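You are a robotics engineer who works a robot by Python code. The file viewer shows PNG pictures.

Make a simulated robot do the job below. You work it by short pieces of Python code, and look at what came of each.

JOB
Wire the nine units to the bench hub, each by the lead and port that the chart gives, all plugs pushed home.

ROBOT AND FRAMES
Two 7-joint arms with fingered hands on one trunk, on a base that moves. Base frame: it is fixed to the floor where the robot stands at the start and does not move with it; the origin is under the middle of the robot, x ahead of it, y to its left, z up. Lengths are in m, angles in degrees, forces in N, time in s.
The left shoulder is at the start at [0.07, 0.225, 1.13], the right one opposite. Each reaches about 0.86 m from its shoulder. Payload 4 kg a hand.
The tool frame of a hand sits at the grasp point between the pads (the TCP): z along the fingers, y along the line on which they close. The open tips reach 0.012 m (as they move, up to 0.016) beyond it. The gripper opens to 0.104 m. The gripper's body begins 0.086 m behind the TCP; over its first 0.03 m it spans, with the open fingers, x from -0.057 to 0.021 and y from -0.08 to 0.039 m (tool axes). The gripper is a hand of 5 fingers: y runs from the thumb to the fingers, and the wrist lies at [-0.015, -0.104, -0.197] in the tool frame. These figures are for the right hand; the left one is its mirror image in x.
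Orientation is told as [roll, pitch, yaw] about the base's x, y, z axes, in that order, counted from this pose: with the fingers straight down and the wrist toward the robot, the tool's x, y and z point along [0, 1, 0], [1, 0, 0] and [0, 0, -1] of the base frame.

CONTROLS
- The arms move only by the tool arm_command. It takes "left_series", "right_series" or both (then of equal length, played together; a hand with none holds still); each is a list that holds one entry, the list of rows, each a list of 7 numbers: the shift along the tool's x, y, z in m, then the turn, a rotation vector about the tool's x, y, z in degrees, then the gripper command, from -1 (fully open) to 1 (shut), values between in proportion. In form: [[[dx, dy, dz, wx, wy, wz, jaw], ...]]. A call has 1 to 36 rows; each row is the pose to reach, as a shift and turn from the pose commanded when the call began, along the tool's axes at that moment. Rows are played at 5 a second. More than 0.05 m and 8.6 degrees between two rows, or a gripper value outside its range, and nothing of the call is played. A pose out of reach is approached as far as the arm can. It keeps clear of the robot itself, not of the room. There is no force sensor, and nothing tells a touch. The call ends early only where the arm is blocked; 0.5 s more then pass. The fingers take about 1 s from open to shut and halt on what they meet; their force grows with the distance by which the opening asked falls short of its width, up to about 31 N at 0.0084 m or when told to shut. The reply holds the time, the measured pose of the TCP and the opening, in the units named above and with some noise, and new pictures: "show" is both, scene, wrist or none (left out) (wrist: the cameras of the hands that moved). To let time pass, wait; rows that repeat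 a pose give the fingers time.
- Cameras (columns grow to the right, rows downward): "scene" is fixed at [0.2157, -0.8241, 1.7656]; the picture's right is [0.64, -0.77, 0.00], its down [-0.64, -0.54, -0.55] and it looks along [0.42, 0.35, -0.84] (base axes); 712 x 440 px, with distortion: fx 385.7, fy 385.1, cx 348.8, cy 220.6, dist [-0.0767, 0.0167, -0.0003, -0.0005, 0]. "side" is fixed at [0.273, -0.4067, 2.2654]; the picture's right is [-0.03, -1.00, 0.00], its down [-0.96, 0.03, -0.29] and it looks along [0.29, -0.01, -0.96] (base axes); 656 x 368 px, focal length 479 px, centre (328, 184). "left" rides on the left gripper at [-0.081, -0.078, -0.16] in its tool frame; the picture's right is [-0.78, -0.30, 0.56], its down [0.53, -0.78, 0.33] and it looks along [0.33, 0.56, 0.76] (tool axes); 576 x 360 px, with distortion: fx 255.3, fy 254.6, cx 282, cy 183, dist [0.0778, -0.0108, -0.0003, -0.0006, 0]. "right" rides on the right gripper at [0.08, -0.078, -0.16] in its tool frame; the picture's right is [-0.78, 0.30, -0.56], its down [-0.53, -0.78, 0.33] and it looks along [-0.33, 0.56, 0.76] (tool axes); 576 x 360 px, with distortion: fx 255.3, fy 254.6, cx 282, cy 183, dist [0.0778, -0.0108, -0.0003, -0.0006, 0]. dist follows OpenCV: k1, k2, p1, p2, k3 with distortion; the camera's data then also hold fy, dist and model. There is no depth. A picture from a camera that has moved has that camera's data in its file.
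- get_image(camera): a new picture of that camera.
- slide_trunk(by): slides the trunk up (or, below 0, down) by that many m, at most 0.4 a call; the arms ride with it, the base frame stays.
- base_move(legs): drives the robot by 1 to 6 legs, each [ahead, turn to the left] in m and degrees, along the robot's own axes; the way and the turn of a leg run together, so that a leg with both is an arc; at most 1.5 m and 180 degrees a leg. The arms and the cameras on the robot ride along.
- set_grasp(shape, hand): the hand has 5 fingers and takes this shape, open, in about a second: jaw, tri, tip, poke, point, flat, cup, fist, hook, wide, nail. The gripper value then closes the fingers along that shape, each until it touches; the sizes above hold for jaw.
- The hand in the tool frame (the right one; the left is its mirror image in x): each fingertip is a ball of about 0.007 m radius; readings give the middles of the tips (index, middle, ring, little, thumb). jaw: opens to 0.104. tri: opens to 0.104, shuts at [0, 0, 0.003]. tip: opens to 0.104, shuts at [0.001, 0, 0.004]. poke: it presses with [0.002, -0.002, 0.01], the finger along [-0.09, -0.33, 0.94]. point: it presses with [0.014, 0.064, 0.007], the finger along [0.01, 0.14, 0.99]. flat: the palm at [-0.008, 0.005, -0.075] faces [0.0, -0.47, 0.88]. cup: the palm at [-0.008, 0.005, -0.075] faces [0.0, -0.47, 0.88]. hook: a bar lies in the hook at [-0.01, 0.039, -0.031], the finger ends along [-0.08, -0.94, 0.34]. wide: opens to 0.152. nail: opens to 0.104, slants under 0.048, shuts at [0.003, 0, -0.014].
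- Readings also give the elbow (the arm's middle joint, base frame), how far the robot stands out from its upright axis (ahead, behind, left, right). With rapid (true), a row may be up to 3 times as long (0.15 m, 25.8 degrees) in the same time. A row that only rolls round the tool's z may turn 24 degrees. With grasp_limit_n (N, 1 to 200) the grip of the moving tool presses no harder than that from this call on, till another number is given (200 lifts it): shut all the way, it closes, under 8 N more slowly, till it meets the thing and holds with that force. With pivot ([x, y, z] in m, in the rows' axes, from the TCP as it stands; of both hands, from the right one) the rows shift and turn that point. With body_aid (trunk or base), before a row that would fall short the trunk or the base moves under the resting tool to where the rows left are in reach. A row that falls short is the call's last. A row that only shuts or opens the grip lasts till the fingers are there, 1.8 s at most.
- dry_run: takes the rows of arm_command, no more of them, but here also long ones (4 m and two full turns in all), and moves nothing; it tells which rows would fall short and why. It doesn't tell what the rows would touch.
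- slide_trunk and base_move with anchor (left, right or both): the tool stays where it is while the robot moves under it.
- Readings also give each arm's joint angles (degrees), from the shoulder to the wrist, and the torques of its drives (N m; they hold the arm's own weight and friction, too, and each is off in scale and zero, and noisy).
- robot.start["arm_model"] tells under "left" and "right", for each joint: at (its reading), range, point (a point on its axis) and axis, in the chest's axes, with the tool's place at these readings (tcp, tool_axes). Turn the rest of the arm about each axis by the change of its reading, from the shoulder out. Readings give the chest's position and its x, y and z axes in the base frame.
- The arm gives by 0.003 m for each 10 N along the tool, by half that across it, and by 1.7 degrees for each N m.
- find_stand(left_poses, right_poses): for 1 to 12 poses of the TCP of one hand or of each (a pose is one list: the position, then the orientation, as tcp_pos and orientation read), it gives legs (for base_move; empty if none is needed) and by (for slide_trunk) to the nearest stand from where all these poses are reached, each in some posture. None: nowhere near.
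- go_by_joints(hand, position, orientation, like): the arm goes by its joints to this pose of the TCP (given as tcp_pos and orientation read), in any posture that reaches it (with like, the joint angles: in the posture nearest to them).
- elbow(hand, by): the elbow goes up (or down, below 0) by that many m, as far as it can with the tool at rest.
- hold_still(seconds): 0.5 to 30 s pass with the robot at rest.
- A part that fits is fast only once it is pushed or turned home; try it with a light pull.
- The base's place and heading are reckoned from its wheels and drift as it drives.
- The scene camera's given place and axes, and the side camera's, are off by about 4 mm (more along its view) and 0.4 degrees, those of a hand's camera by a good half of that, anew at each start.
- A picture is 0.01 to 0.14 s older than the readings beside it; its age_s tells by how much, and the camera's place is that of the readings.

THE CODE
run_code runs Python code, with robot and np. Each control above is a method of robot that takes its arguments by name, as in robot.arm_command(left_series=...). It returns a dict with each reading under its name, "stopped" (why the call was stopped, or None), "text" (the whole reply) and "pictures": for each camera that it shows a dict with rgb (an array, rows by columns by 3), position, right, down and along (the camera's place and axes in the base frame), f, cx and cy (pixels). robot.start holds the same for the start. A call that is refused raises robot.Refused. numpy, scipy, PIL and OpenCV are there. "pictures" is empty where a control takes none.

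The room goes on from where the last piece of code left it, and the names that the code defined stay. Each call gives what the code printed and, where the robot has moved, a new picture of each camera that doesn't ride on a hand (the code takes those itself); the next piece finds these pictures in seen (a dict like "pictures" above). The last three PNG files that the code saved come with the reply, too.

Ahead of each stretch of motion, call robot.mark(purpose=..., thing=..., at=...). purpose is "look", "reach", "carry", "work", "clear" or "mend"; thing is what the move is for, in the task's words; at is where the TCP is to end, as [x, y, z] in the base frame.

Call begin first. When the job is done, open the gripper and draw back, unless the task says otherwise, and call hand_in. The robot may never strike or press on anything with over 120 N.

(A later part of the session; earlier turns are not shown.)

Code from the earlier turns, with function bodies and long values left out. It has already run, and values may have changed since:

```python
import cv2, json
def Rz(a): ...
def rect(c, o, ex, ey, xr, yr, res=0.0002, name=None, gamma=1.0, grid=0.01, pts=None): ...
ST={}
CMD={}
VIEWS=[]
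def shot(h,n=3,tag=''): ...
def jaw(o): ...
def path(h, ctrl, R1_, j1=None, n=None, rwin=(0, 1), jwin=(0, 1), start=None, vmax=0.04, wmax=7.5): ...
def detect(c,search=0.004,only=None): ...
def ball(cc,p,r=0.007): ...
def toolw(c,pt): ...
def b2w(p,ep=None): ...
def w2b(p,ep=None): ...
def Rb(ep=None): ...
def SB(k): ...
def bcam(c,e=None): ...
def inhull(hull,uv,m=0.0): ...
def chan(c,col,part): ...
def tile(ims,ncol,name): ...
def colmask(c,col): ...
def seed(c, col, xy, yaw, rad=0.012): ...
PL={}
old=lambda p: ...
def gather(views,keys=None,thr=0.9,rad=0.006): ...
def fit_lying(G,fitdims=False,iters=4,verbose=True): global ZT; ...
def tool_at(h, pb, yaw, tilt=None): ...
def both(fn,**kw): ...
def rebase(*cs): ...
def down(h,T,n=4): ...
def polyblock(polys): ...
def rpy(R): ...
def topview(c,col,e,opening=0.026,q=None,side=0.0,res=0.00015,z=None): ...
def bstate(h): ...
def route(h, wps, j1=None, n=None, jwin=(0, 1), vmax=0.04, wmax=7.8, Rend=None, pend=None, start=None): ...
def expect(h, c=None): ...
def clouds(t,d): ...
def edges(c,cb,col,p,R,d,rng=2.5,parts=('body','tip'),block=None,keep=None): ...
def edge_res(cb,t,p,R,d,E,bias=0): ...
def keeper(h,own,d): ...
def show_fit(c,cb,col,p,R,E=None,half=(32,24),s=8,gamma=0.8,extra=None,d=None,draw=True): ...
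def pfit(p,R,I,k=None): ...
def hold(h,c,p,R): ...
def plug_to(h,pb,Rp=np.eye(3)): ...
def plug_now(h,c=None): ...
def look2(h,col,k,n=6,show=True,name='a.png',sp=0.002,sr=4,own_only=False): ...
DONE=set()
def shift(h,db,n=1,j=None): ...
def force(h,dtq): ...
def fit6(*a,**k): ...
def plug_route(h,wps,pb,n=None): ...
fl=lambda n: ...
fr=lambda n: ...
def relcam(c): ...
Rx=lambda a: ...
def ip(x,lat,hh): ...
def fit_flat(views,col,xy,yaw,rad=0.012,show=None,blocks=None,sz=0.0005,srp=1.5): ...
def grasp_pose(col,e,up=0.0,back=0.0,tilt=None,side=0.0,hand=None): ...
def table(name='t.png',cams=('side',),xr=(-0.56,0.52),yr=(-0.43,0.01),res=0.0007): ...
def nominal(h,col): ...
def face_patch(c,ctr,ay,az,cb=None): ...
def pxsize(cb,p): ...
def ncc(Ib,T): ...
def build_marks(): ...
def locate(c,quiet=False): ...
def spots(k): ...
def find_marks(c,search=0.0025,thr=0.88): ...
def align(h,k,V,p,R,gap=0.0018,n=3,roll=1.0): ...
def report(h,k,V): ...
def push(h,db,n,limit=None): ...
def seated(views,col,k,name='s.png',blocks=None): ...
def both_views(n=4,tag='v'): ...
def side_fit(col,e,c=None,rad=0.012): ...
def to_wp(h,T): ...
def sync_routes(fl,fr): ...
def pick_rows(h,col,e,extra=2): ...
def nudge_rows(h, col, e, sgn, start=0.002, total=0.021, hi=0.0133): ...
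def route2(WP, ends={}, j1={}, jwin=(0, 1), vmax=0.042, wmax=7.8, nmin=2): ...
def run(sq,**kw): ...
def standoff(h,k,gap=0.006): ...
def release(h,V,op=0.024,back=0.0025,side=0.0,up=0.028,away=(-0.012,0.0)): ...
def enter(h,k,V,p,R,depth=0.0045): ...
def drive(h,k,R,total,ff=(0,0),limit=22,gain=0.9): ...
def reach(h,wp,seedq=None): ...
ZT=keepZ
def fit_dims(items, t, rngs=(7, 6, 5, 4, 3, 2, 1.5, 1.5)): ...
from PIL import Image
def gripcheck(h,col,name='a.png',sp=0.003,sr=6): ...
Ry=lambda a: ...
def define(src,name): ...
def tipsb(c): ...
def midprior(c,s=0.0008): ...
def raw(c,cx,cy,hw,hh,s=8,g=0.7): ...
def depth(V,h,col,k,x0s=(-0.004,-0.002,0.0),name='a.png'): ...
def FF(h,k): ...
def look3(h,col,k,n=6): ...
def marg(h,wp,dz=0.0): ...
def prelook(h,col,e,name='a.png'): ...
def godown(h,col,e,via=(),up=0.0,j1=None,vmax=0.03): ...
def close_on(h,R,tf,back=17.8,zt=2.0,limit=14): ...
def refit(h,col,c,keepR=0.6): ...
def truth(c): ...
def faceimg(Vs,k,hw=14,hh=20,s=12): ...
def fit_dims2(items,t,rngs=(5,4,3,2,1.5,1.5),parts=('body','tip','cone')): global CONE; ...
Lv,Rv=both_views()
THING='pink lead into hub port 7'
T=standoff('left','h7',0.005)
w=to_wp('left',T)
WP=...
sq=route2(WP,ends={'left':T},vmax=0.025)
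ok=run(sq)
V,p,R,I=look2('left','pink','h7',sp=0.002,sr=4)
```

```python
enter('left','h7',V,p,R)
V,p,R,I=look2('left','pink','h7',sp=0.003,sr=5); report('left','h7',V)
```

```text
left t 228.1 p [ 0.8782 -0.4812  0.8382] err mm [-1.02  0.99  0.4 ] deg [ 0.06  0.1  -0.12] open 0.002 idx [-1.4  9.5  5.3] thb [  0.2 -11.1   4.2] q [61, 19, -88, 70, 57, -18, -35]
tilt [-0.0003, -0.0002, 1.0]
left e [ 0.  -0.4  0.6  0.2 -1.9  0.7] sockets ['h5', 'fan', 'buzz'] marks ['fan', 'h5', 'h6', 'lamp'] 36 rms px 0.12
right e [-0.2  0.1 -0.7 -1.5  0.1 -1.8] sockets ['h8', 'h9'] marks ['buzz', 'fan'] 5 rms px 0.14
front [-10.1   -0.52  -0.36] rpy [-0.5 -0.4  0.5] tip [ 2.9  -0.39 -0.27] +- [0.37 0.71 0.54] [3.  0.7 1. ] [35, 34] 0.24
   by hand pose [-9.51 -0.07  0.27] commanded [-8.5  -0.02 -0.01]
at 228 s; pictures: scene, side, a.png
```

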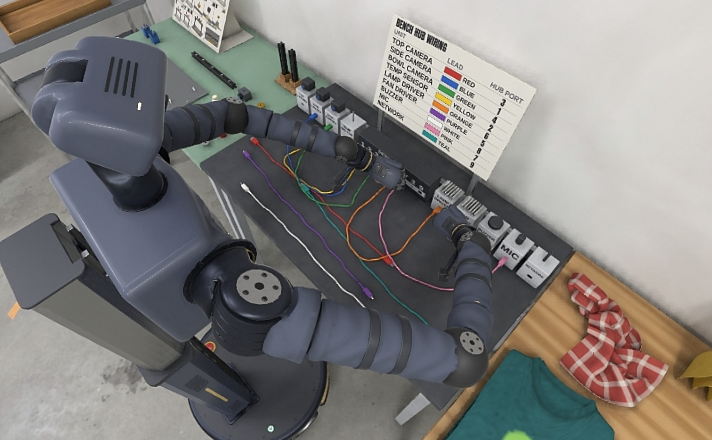

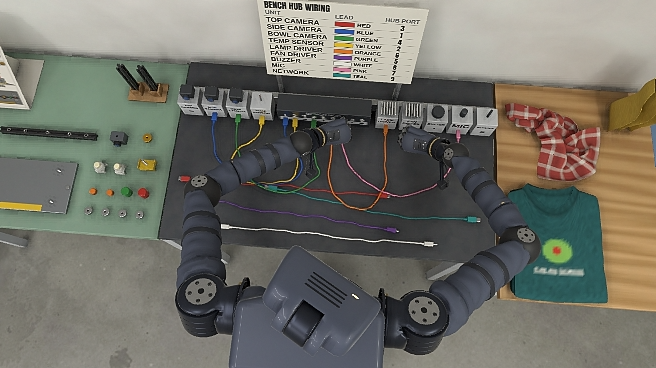

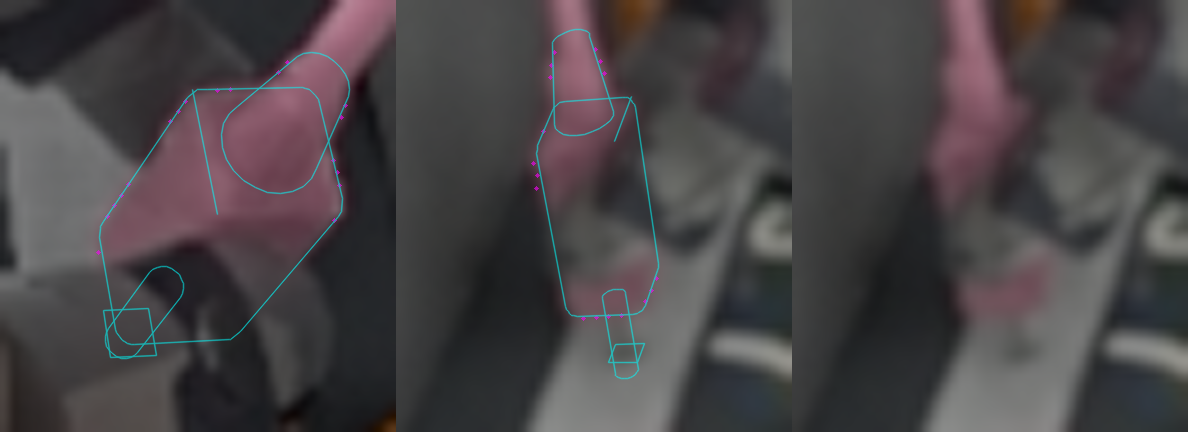

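```python
drive('left','h7',R,0.0175,(0.0008,-0.0005))
V,p,R,I=look3('left','pink','h7')
tile([raw(V[0],300,250,60,50,6,0.6)],1,'b.png')
```

```text
left t 229.7 p [ 0.8907 -0.4832  0.8385] err mm [-6.02  0.06  1.03] deg [ 0.07  0.3  -0.35] open 0.0019 idx [-2.4  8.7  3.5] thb [ -1.5 -11.6   3.2] q [65, 17, -93, 65, 67, -15, -41]
tilt [-0.003, 0.0004, 1.0]
left e [-0.6  0.6  0.2 -1.1 -1.2 -0.5] sockets ['h5', 'h9', 'fan'] marks ['buzz', 'fan', 'h5', 'lamp'] 35 rms px 0.15
right e [-0.   1.  -0.2 -1.6 -0.2 -2.8] sockets ['h8', 'h9'] marks ['buzz', 'fan'] 6 rms px 0.13
front [-0.96 -0.01 -0.07] rpy [0.8 0.4 1.7] tip [12.04  0.39 -0.17] +- [0.53 0.78 0.66] [2.9 0.9 1.1] [36, 19] 0.33
front [-0.92 -0.02 -0.08] rpy [0.8 0.4 1.7] tip [12.08  0.38 -0.18] +- [0.53 0.77 0.66] [2.9 0.9 1.1] [36, 19] 0.32
front [-0.88 -0.03 -0.09] rpy [0.8 0.4 1.7] tip [12.12  0.37 -0.19] +- [0.53 0.77 0.66] [2.9 0.9 1.1] [36, 19] 0.32
tips in plug frame [[-17.0, -8.4, 4.1], [-17.3, 11.8, 2.1]]
   by hand pose [ 2.61 -0.92  0.64] commanded [ 9.    1.   -0.34]
at 230 s; pictures: scene, side, a.png, b.png
```

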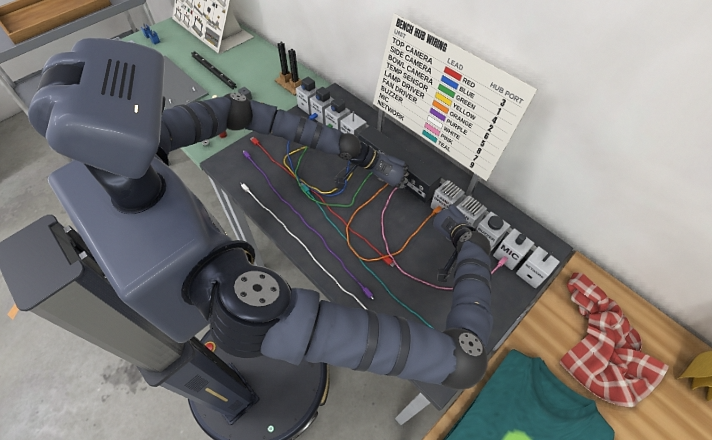

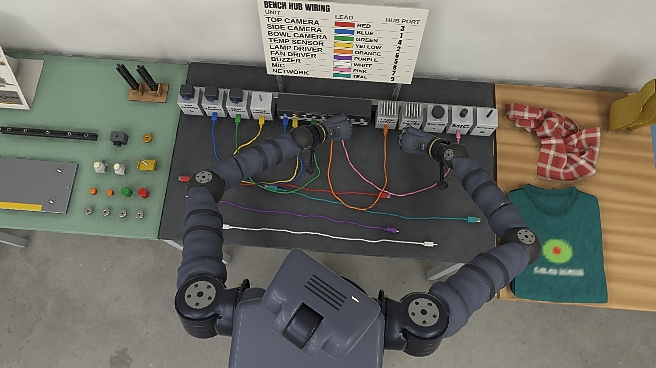

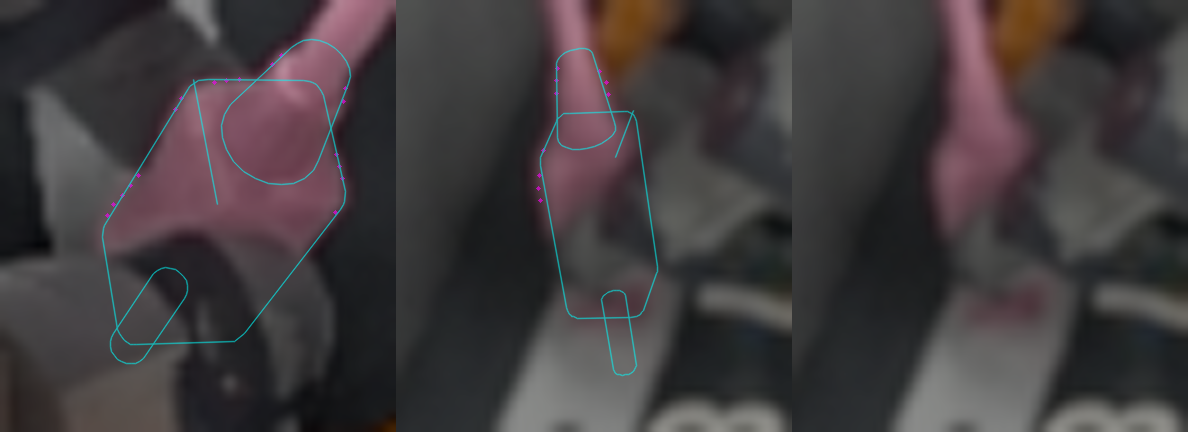

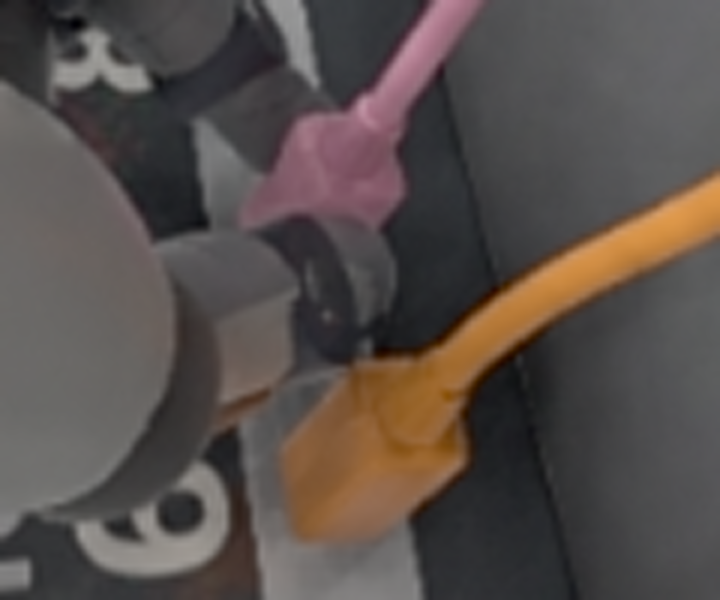

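```python
release('left',V,op=0.017,back=0.0035,side=-0.001,up=0.028,away=(-0.012,0.0))
DONE.add('h7')
Lv,Rv=both_views(n=6); seated([Lv,Rv],'orange','h6',name='a.png'); seated([Lv,Rv],'pink','h7')
c=table()
```

```text
left t 231.6 p [ 0.8869 -0.4864  0.8399] err mm [ 0.24 -2.03  1.38] deg [ 0.05  0.   -0.01] open 0.022 idx [-0.5 16.6  4.3] thb [  0.  -16.3   1.8] q [64, 17, -90, 67, 60, -17, -36]
left t 232.8 p [ 0.8754 -0.4835  0.8663] err mm [ 0.71 -0.05 -0.22] deg [-0.05  0.01 -0.01] open 0.0178 idx [-0.5 16.6  4.3] thb [ -0.6 -15.9   3.2] q [63, 20, -86, 75, 53, -22, -30]
left e [-0.7  0.7  0.3 -0.2 -2.  -1.6] sockets ['h5', 'h8', 'h9', 'fan'] marks ['fan', 'h5', 'h6', 'lamp'] 37 rms px 0.16
right e [-0.  -0.  -0.7 -1.9  0.2 -2. ] sockets ['h8', 'h9'] marks ['buzz', 'fan'] 5 rms px 0.14
front [-0.78  0.07 -0.2 ] rpy [-1.5 -1.  -2.4] tip [ 8.01 -0.3  -0.04] +- [0.29 0.15 0.19] [0.7 0.3 0.2] [95, 46] 0.48
front [-0.04 -0.06 -0.01] rpy [0.6 0.6 0.7] tip [12.96  0.09 -0.13] +- [0.32 0.29 0.28] [1.2 0.5 0.5] [85, 55] 0.23
at 233 s; pictures: scene, side, a.png, s.png, t.png
```

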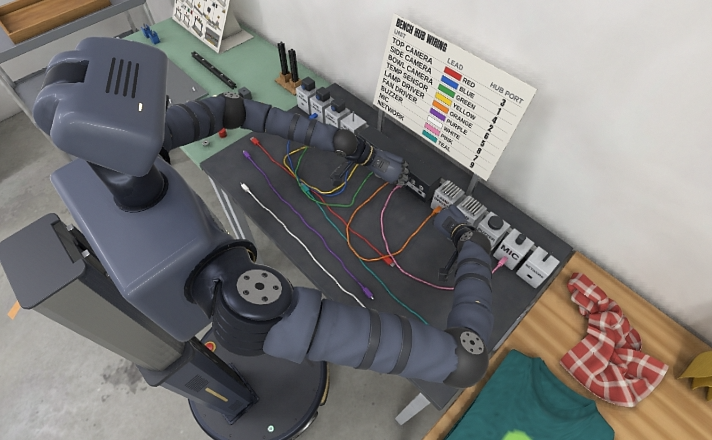

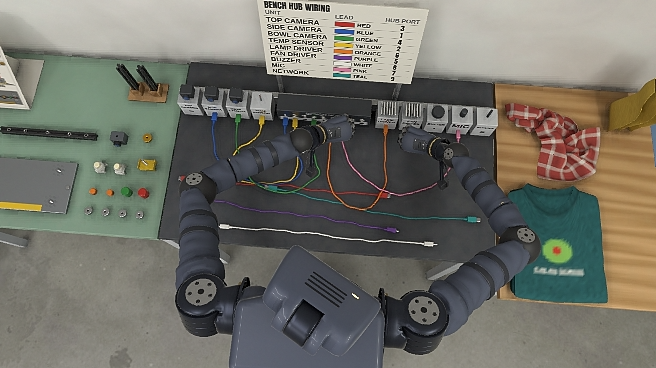

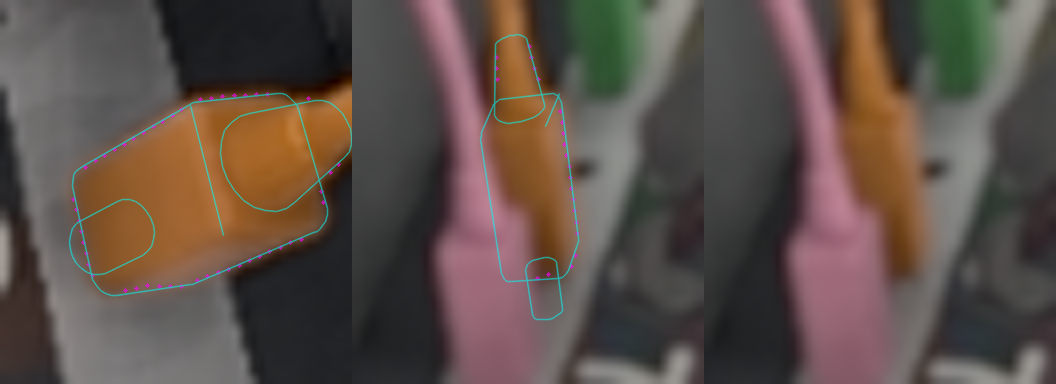

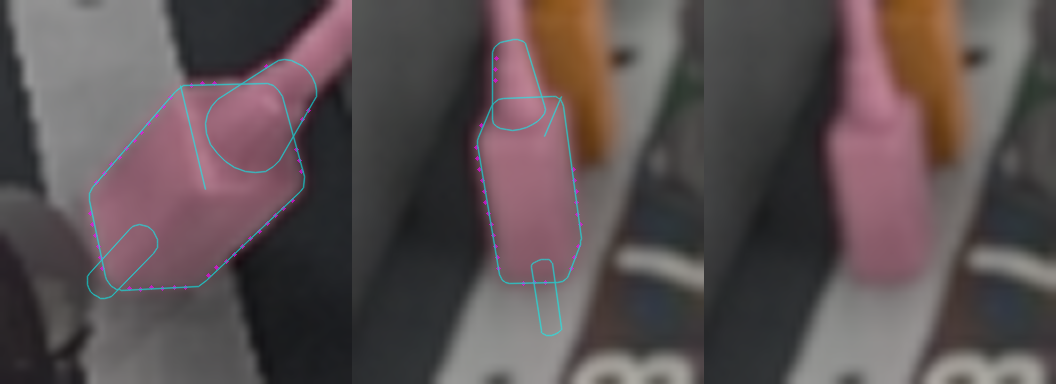

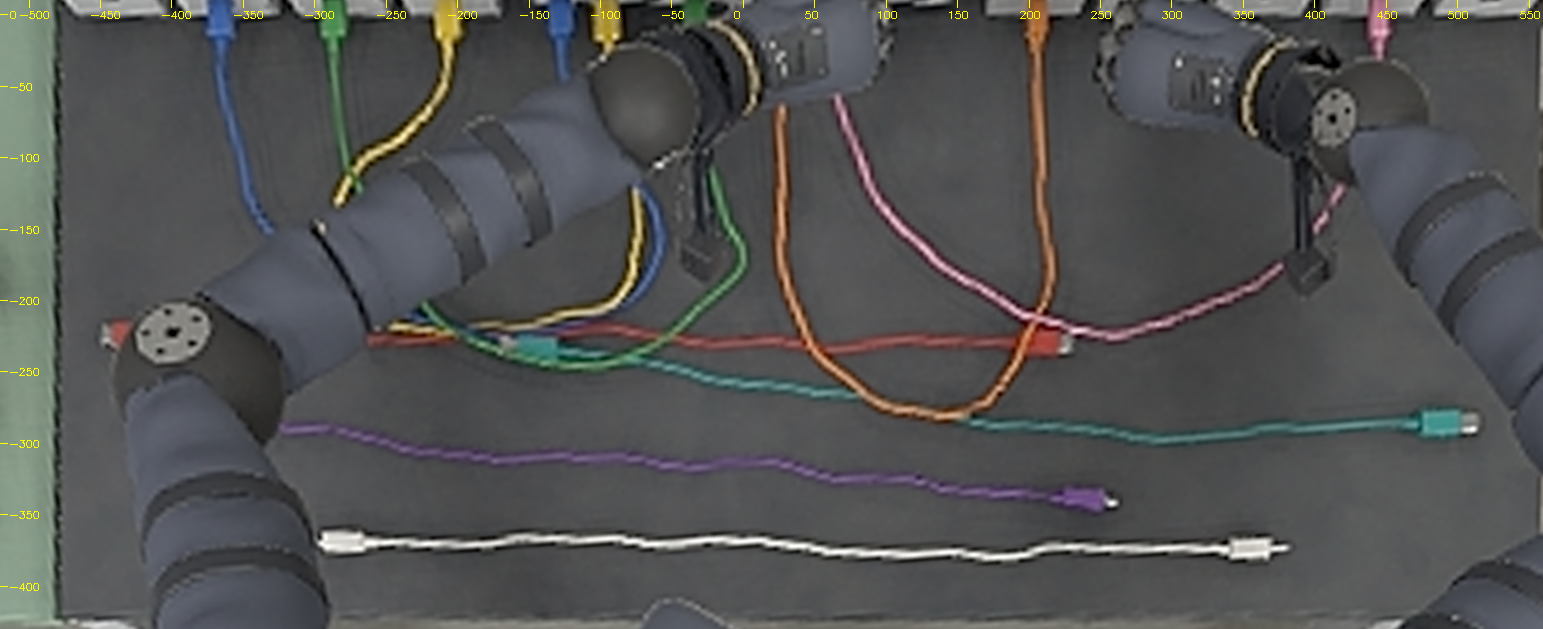

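```python
rebase(Lv,Rv)
s_,pp=side_fit('red','L')
WP={'left':[(-0.09,0.04,0.085,12),(-0.20,0.31,0.07,70),(-0.2245,0.415,0.003,90)],
    'right':[(-0.075,-0.27,0.055,-12),(-0.185,-0.20,0.05,-65),(-0.226,-0.15,0.014,-88)]}
sq=route2(WP,j1={'left':jaw(0.028),'right':jaw(0.028)},jwin=(0.1,0.6))
robot.mark(purpose='reach',thing='red lead, plug for the TOP CAMERA',at=sq['left'][-1][0].tolist())
ok=run(sq); print(ok)
if ok:
    Lv,Rv=both_views()
    PL['red','L'],ia=fit_flat([Lv],'red',pp[:2],90,rad=0.008)
    PL['red','R'],ib=fit_flat([Rv],'red',[-0.2305,-0.2205],-89,rad=0.004)
    tile(ia+ib+[raw(Rv,270,270,45,40,5)],3,'a.png')
    Image.fromarray(np.hstack([Lv['rgb'],Rv['rgb']]).astype(np.uint8)).resize((1728,540)).save('b.png')
    print(np.round((truth(Rv)[0]-CMD['right'][0])*1000,1),np.round((truth(Lv)[0]-CMD['left'][0])*1000,1))
```

```text
side red L 0.4 [-222.8  445.9  -26.1] 89.58105349024932
DRY 19 every row is in reach
left fingertips at the last pose, as now bent (base frame): [[0.757, 0.012, 0.834], [0.734, -0.012, 0.878], [0.732, -0.003, 0.896], [0.732, 0.001, 0.909], [0.725, 0.016, 0.835]]
right fingertips at the last pose, as now bent (base frame): [[0.693, -0.551, 0.845], [0.672, -0.524, 0.89], [0.668, -0.53, 0.907], [0.667, -0.534, 0.919], [0.655, -0.548, 0.846]]
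left t 237.4 p [0.7412 0.0125 0.8379] err mm [-1.56  0.53  0.91] deg [-0.1   0.01  0.31] open 0.0278 idx [-0.3 21.   3.7] thb [ -0.8 -20.5   3.6] q [28, 68, -62, 113, 3, -76, 49]
right t 237.4 p [ 0.6736 -0.5462  0.8485] err mm [-0.96 -0.44  0.51] deg [-0.21 -0.08  0.31] open 0.0289 idx [ 1.2 20.8  3.8] thb [  0.4 -21.9   3.6] q [36, 17, -72, 106, -13, -114, 43]
True
left e [-0.5  1.   0.  -1.2 -0.   1.1] sockets ['top'] marks ['side'] 6 rms px 0.07
right e [-0.7  0.4 -1.  -0.4  0.7  1.3] sockets ['h8', 'h9'] marks ['lamp'] 16 rms px 0.1
red 0.97 front [-225.7   438.9   -27.19] rpy [-0.2  0.9 88.9] tip [-225.51  448.59  -27.34] +- [0.27 0.61 0.31] [0.8 0.4 0.4] [102] 0.29
red 0.63 front [-230.22 -220.84  -27.18] rpy [ -0.2   2.4 -89.1] tip [-230.07 -230.53  -27.59] +- [0.34 0.9  0.49] [1.2 0.7 0.5] [54] 0.48
[-1.4 -0.6 -0.1] [-1.8 -0.4  0.5]
at 237 s; pictures: scene, side, a.png, b.png
```

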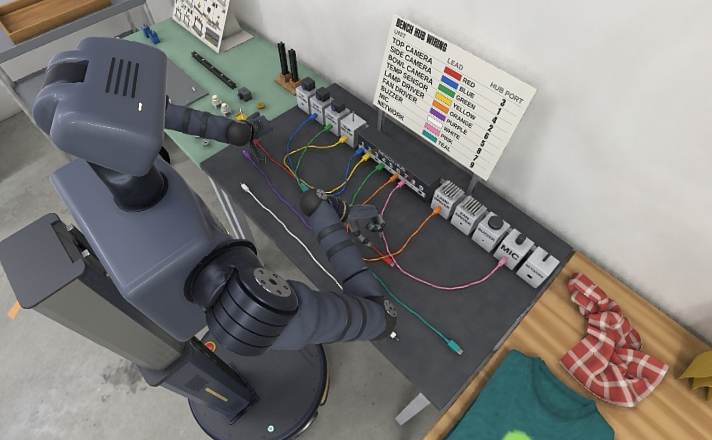

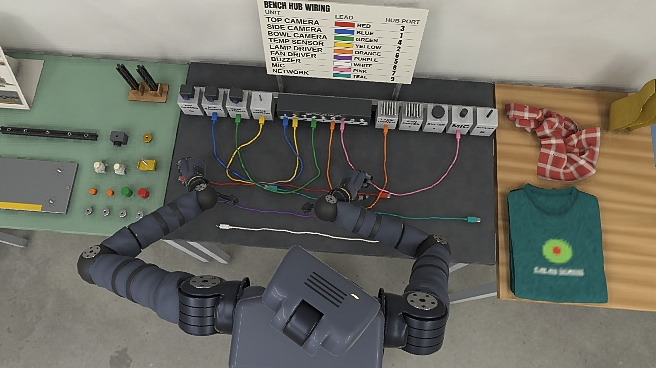

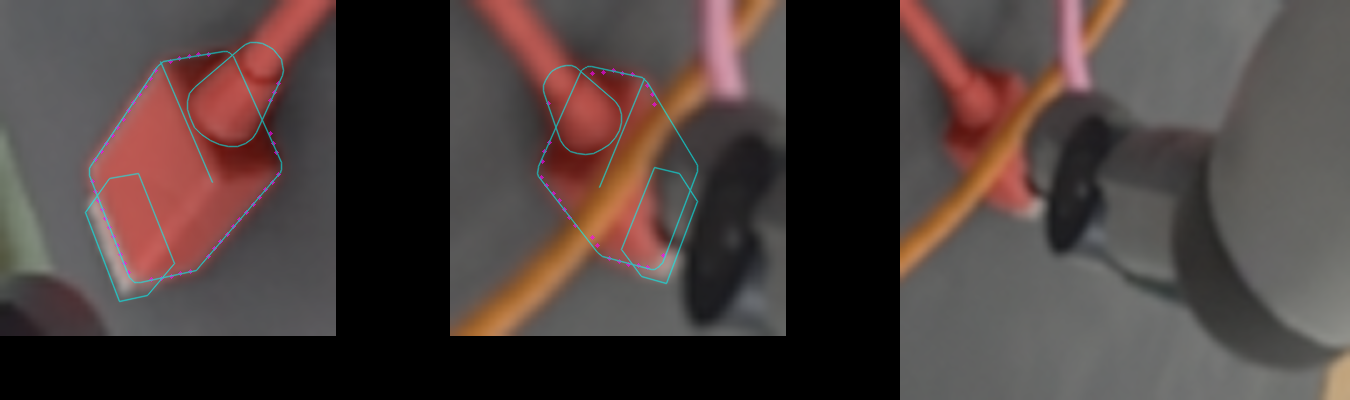

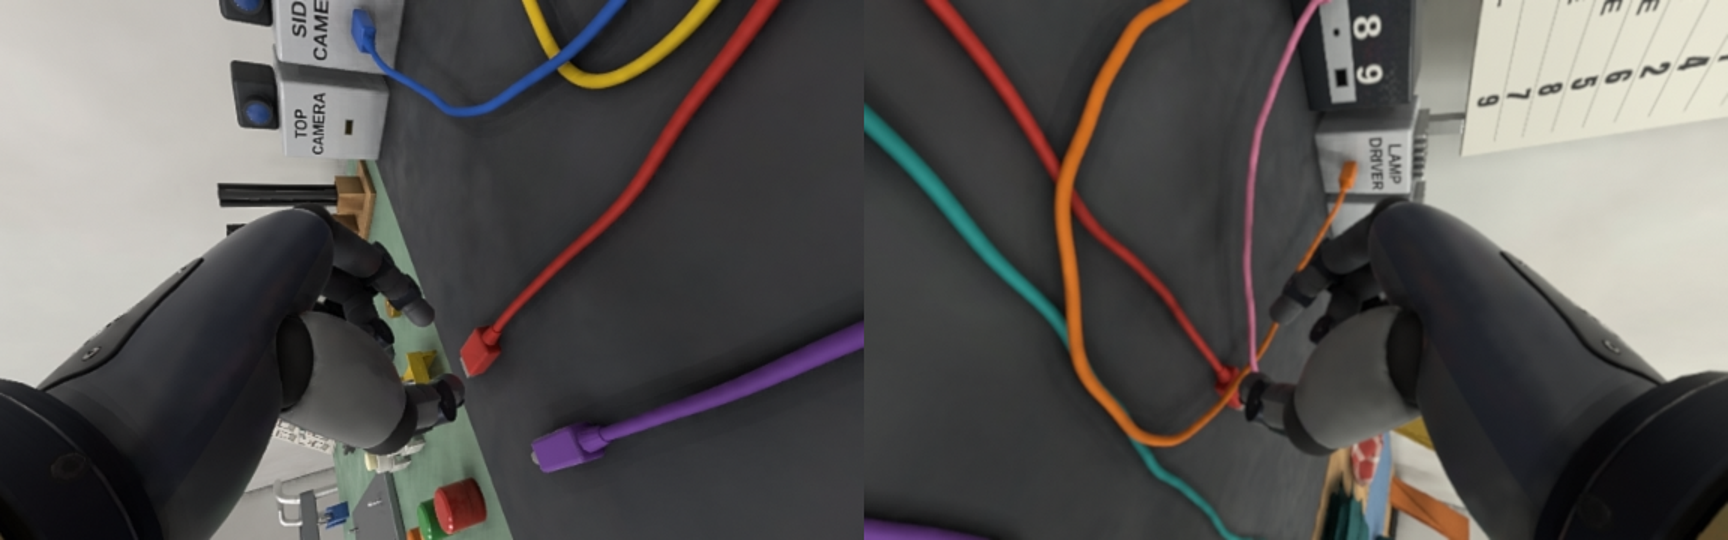

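```python
PLv=Lv
PL['purple','L'],ia=fit_flat([Lv],'purple',[-0.283,0.402],90,rad=0.008)
rebase(Lv,Rv)
T=grasp_pose('red','L',up=0.0008,back=0.001,hand='left')
print(run({'left':path('left',[T[0]+[0,0,0.012],T[0]],T[1],n=4)}))
Lv,p,R,tf=prelook('left','red','L')
```

```text
purple 0.9 front [-283.57  406.22  -26.41] rpy [ 0.3  0.6 85. ] tip [-282.81  414.99  -26.51] +- [0.17 0.57 0.39] [0.8 0.7 0.2] [135] 0.44
DRY 4 every row is in reach
left fingertips at the last pose, as now bent (base frame): [[0.763, 0.018, 0.806], [0.735, -0.006, 0.851], [0.733, 0.003, 0.868], [0.732, 0.007, 0.881], [0.722, 0.023, 0.807]]
left t 238.9 p [0.7429 0.0164 0.8105] err mm [ 1.08 -1.11  0.91] deg [ 0.17 -0.23 -0.39] open 0.0283 idx [-0.3 21.   3.7] thb [  1.2 -21.2   3.7] q [26, 66, -63, 110, -1, -72, 50]
True
left e [-0.7  0.  -0.8 -1.4  1.2 -0.1] sockets ['top'] marks ['side'] 5 rms px 0.1
front [-225.28  438.81  -26.93] rpy [ 0.9  0.7 89.4] tip [-225.17  448.5   -27.05] +- [0.61 1.01 0.41] [1.5 0.5 0.7] [45] 0.31
hand off [ 0.1 -1.2  1.8] tips in plug frame [[-19.3, -21.5, 4.0], [-17.6, 20.7, 4.3]]
at 239 s; pictures: scene, side, a.png
```

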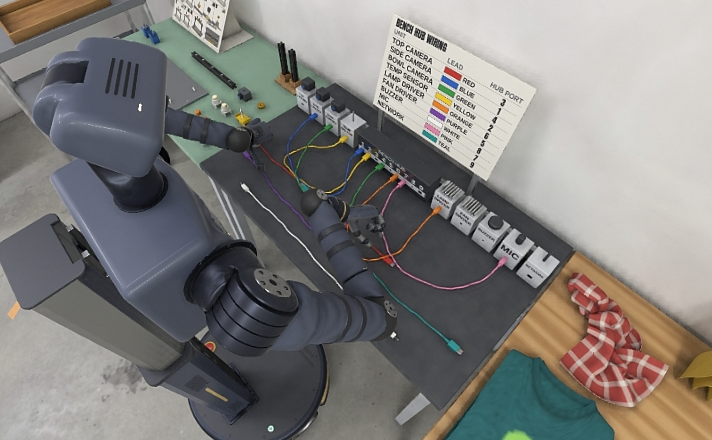

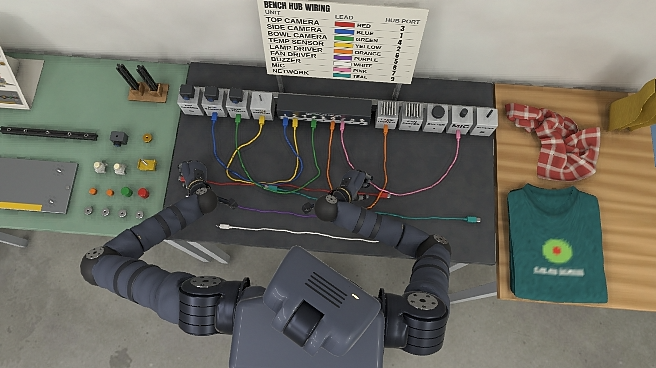

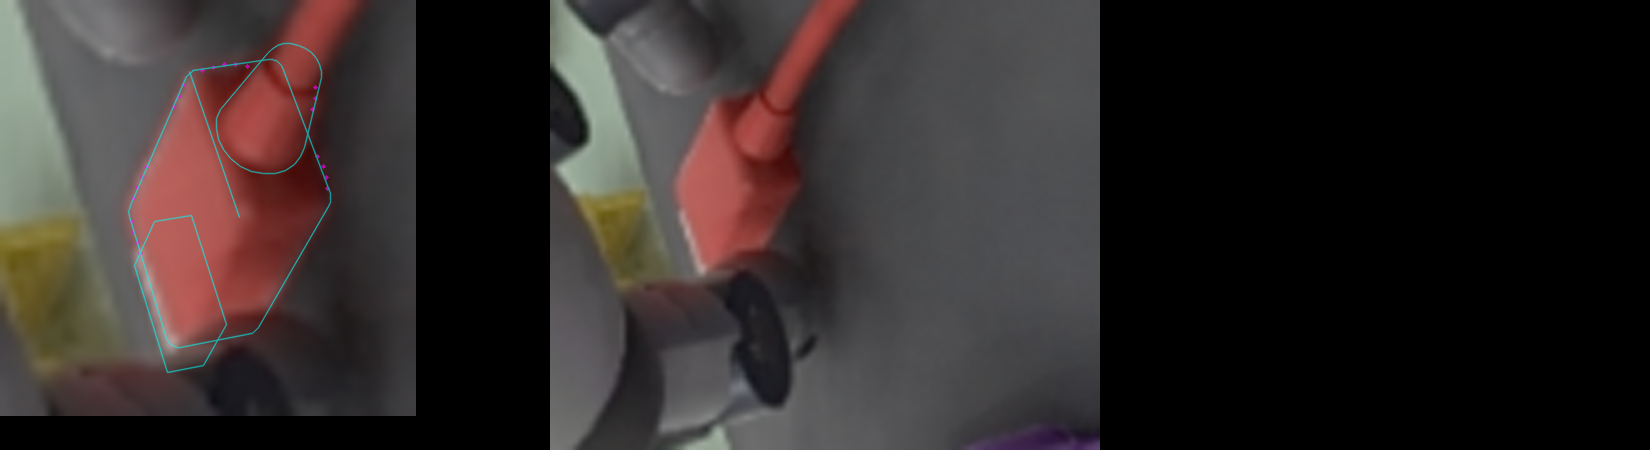

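```python
close_on('left',R,tf,back=18.0,zt=3.0)
tp=np.array(ST['left_fingertips']); d=(tp[0,1]-tp[4,1])*1000; print('tips',d)
if d>24.5:
    s=bstate('left')
    sq=route('left',[(s[0],s[1]+0.004,-0.012,90),(s[0]-0.001,0.45,0.006,90),(s[0]-0.002,0.482,0.016,90)],vmax=0.012)
    robot.mark(purpose='carry',thing='red lead, drawn out from under the orange cord',at=sq[-1][0].tolist())
    print(run({'left':sq}))
    Lv,p,R,ims=gripcheck('left','red'); print(np.round((tipsb(Lv)-p)@R*1000,1).tolist())
    Rv=shot('right',4,'v'); detect(Rv,0.003); [Rv['obs'].pop(k,None) for k in DONE]; locate(Rv)
    PL['red','R'],ib=fit_flat([Rv],'red',[-0.230,-0.161],-89,rad=0.01)
    tile(ims+ib+[topview(Rv,'red','R',0.028)],4,'a.png')
    c=table()
```

```text
left t 240.0 p [0.7423 0.0174 0.8104] err mm [ 0.82 -0.6   1.96] deg [ 0.33 -0.55 -0.19] open 0.0201 idx [-0.6 13.8  2.8] thb [  0.  -10.8   0.5] q [26, 66, -63, 109, -1, -71, 50]
tips 24.6
DRY 8 every row is in reach
left fingertips at the last pose, as now bent (base frame): [[0.761, 0.079, 0.847], [0.741, 0.051, 0.897], [0.737, 0.059, 0.914], [0.738, 0.064, 0.925], [0.736, 0.081, 0.849]]
left t 241.9 p [0.7474 0.0793 0.8502] err mm [0.62 0.33 0.21] deg [ 0.3  -0.04 -0.19] open 0.0143 idx [-0.2 14.5  3.3] thb [ -0.8 -12.1   2.2] q [26, 76, -60, 110, 6, -64, 48]
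True
left e [-0.   0.3  0.1 -0.  -0.1  0.3] sockets ['top'] marks [] 0 rms px 0.0
hand off [0.7 0.  0.1] tips 26.6
nominal [-227.7  499.6   13.3] [ 0.  -0.3 90. ]
front [-225.26  500.35   12.46] rpy [ 7.1 -0.8 89.2] tip [-225.12  510.05   12.59] +- [1.07 2.26 0.88] [3.1 0.7 0.9] [35] 0.33
[[-17.6, -12.5, 5.4], [-19.1, 14.0, 2.6]]
right e [-0.8  0.5 -1.  -0.4  0.6  1.1] sockets ['h8', 'h9'] marks ['lamp'] 16 rms px 0.11
red 0.99 front [-226.42 -155.34  -27.07] rpy [  0.6   1.6 -87.1] tip [-225.93 -165.02  -27.33] +- [0.26 0.46 0.31] [0.8 0.5 0.3] [123] 0.36
at 242 s; pictures: scene, side, t.png
```

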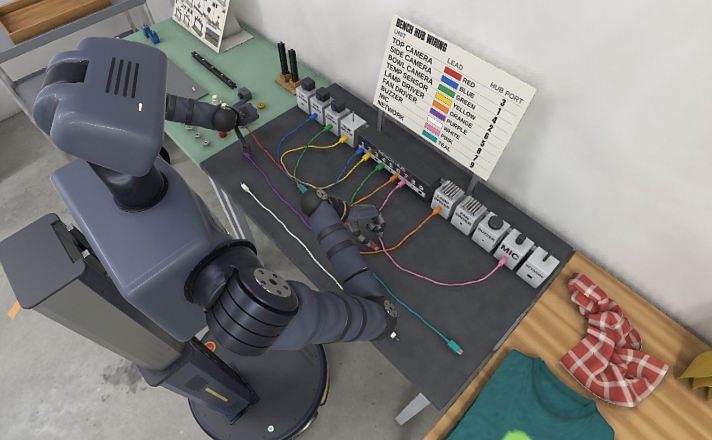

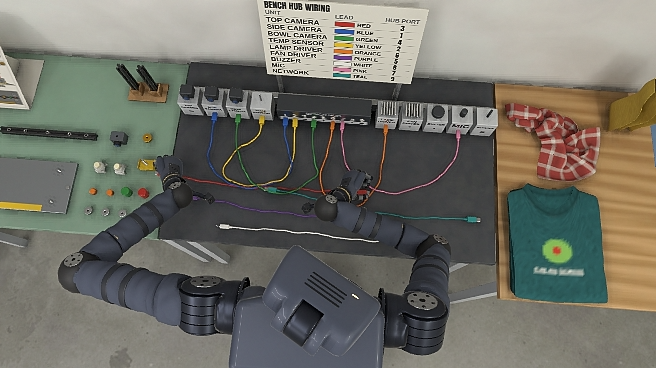

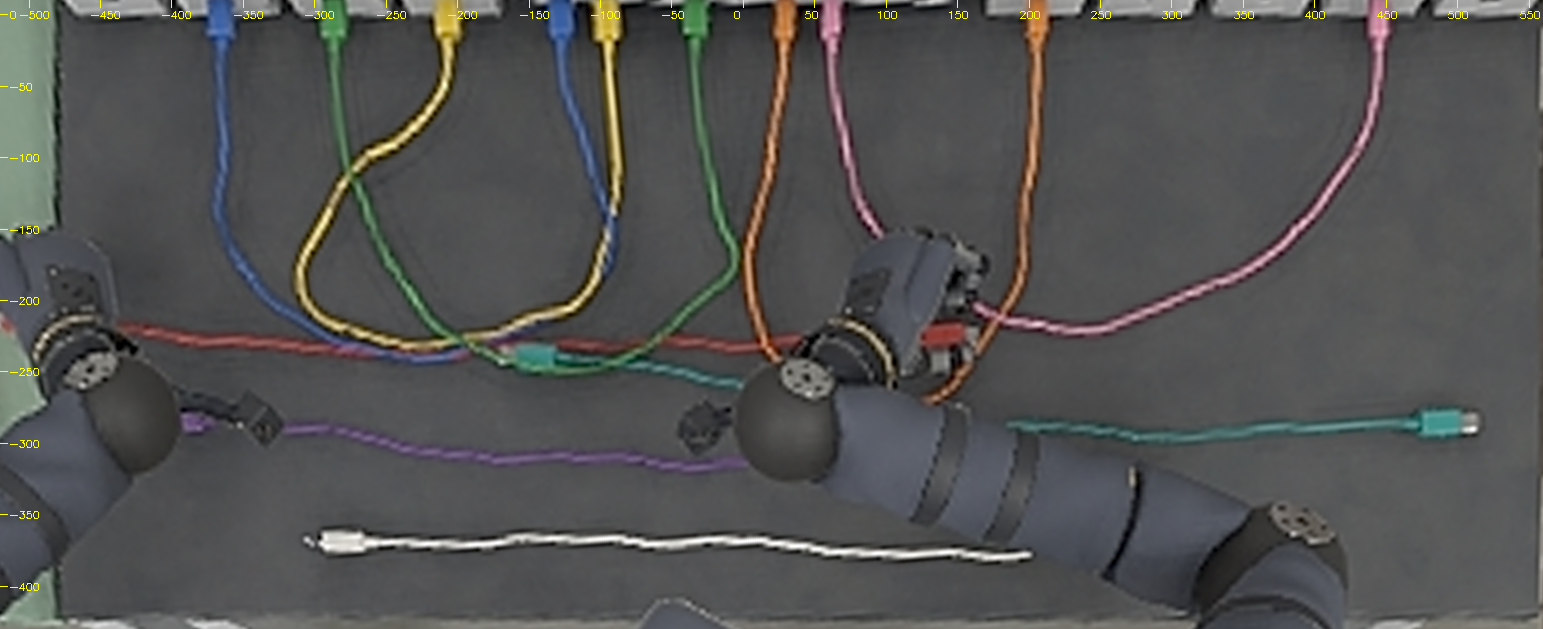

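View /tmp/a.png

```text
The path /tmp/a.png does not exist. Please provide a valid path.
```

```python
tile(ib+[topview(Rv,'red','R',0.026,res=0.00018),raw(Rv,240,240,70,50,4)],4,'b.png')
```

```text
at 242 s; pictures: none, as the robot has not moved
```

```python
tile(ib+[topview(Rv,'red','R',0.026,res=0.00018),raw(Rv,240,240,70,50,4)],3,'b.png')
```

```text
at 242 s; pictures: b.png
```

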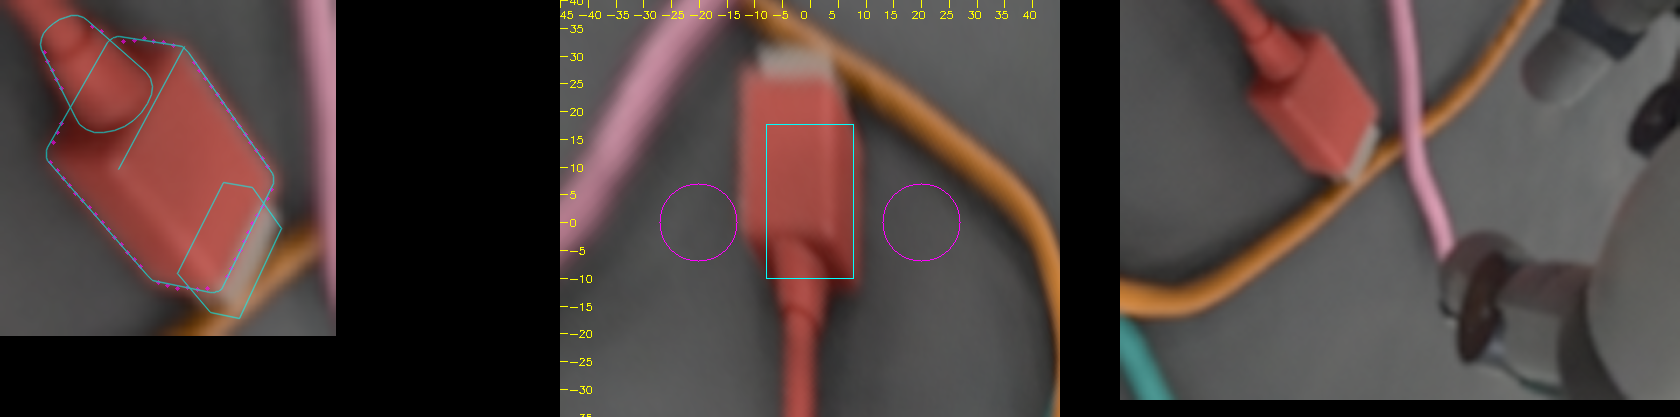

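```python
hold('left',Lv,p,Rz(89.3)@Ry(-0.6)@Rx(4))
rebase(Rv)
sq=godown('right','red','R',up=0.0003)
T=grasp_pose('red','R',up=0.0003,back=0.003,hand='right'); w=to_wp('right',T)
sq=route('right',[(w[0],w[1],w[2]+0.02,w[3]),w],vmax=0.015,j1=jaw(0.026))
robot.mark(purpose='reach',thing='red lead, plug for hub port 3',at=T[0].tolist())
print(run({'right':sq}))
Rv,p,R,tf=prelook('right','red','R')
```

```text
DRY 3 every row is in reach
right fingertips at the last pose, as now bent (base frame): [[0.696, -0.534, 0.806], [0.673, -0.508, 0.851], [0.67, -0.514, 0.869], [0.669, -0.518, 0.88], [0.654, -0.531, 0.807]]
right t 243.1 p [ 0.6741 -0.5314  0.8117] err mm [-0.78 -0.86  2.61] deg [-0.12 -0.29 -0.59] open 0.0234 idx [ 0.  19.5  3.9] thb [ -0.7 -20.6   3.1] q [34, 14, -75, 99, -15, -110, 47]
True
right e [-0.1  1.1 -0.5  0.  -0.   0.1] sockets ['h8', 'h9'] marks ['lamp'] 15 rms px 0.1
front [-226.87 -154.94  -27.11] rpy [ -0.6   1.3 -86.9] tip [-226.34 -164.62  -27.33] +- [0.62 0.95 0.44] [1.5 0.6 0.7] [45] 0.26
hand off [-1.8  1.3  2.1] tips in plug frame [[-20.1, 18.8, 3.7], [-20.6, -21.3, 4.2]]
at 243 s; pictures: scene, side, a.png
```

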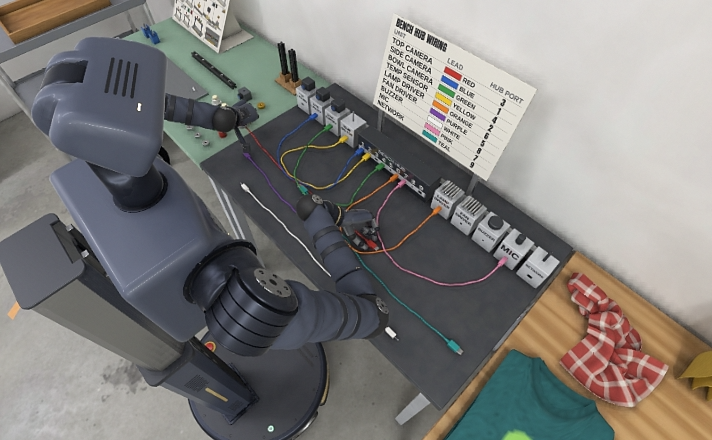

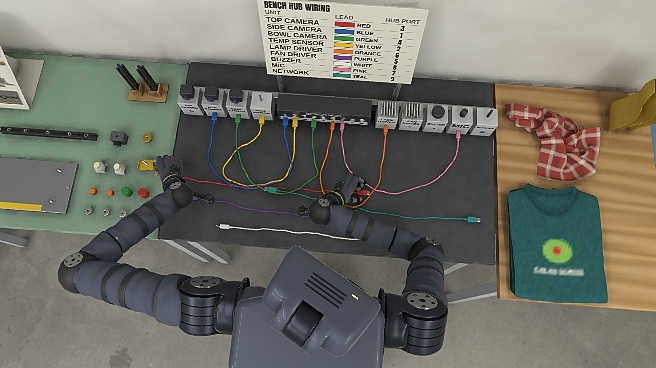

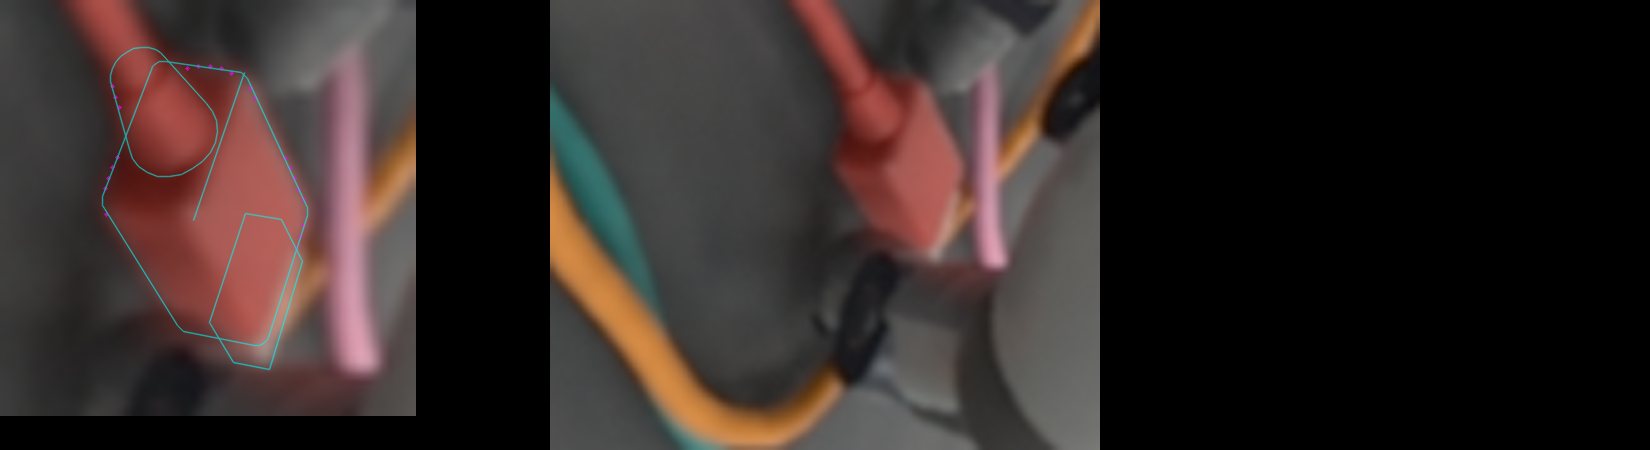

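```python
for w_ in (0.02,-0.02):
  for hd in (-90,-75,-60):
    print(w_,hd,[marg('right',(-0.229,w_,-0.023,hd,tl)) for tl in (0,10,20,30,40)])
c=shot('side',8); VIEWS.pop(); c2=shot('scene',8); VIEWS.pop()
tile([rect(bcam(x),[0,0,ZT+0.004],[0,-1,0],[1,0,0],(-0.2,0.25),(-0.33,-0.08),0.0005,gamma=0.7,grid=0.02) for x in (c,c2)],2,'a.png')
```

```text
0.02 -90 [28, 22, 16, 11, 7]
0.02 -75 [39, 30, 23, 16, 14]
0.02 -60 [42, 38, 32, 24, 22]
-0.02 -90 [30, 22, 16, 12, 8]
-0.02 -75 [38, 31, 23, 16, 15]
-0.02 -60 [38, 38, 33, 25, 22]
at 243 s; pictures: a.png
```

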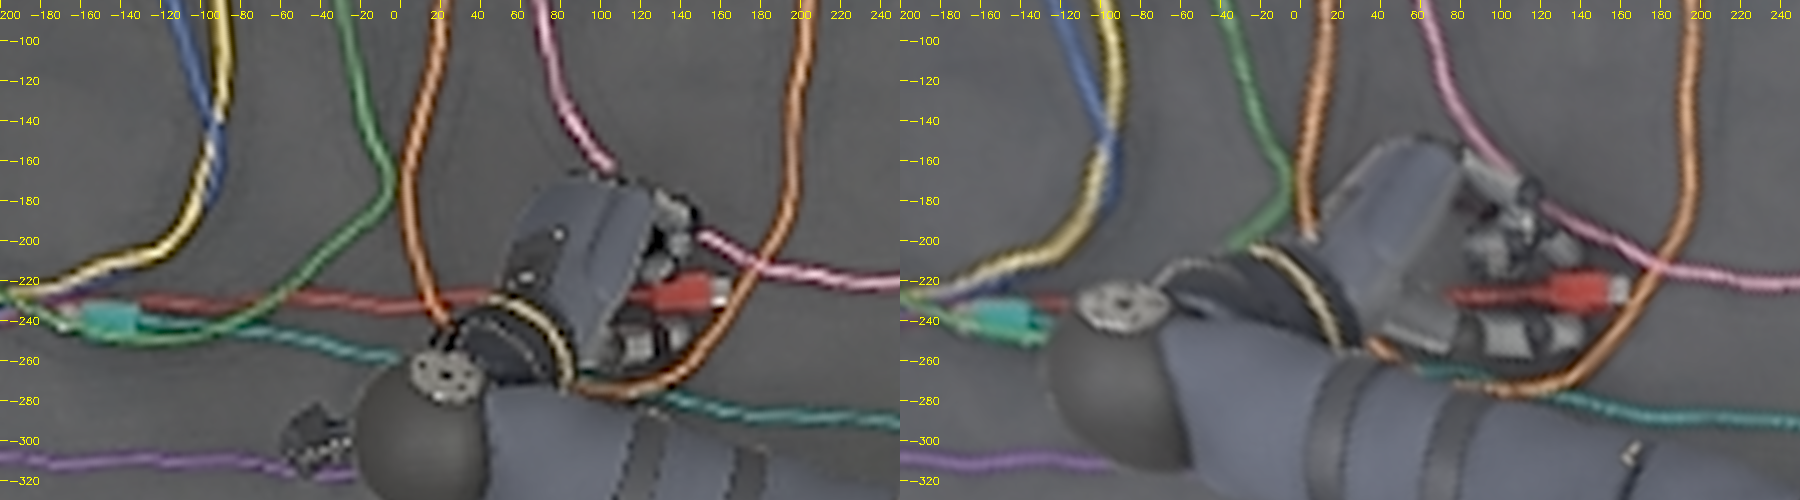

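```python
s=bstate('right'); print(s)
sq=route('right',[(s[0],s[1]+0.003,-0.002,s[3],38),(-0.229,-0.05,0.012,-84,33),(-0.2305,0.006,0.002,-82,30)],vmax=0.028,j1=jaw(0.011),jwin=(0.35,0.9))
robot.mark(purpose='mend',thing='orange cord lying over the red lead',at=sq[-1][0].tolist())
ok=run({'right':sq}); print(ok)
Rv=shot('right',4,'v'); detect(Rv,0.003); [Rv['obs'].pop(k,None) for k in DONE]; locate(Rv)
print(np.round((truth(Rv)[0]-CMD['right'][0])*1000,1),np.round(tipsb(Rv)*1000,1).tolist())
im=rect(bcam(Rv),[0,0,ZT+0.003],[0,-1,0],[1,0,0],(-0.09,0.11),(-0.29,-0.17),0.00025,gamma=0.7,grid=0.01)
tile([im,cv2.resize(Rv['rgb'].astype(np.uint8),(768,480))],2,'a.png')
```

```text
[ -0.2275  -0.1349  -0.0249 -87.1     40.    ]
DRY 8 every row is in reach
right fingertips at the last pose, as now bent (base frame): [[0.709, -0.393, 0.833], [0.686, -0.376, 0.882], [0.683, -0.386, 0.897], [0.681, -0.392, 0.909], [0.67, -0.394, 0.835]]
right t 245.2 p [ 0.6864 -0.3914  0.8362] err mm [-2.05 -0.69 -0.02] deg [ 0.1   0.   -0.29] open 0.011 idx [ 1.  11.2  3.8] thb [  0.1 -12.1   2.2] q [38, -2, -76, 90, -10, -108, 49]
True
right e [ 1.8  0.2 -1.2  0.   1.2  1.9] sockets ['h3', 'h5'] marks ['h3', 'h4', 'h5', 'h6'] 12 rms px 0.12
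[ 0.4 -1.6 -0.9] [[-218.1, 6.1, 0.1], [-241.2, 3.0, 2.0]]
at 245 s; pictures: scene, side, a.png
```

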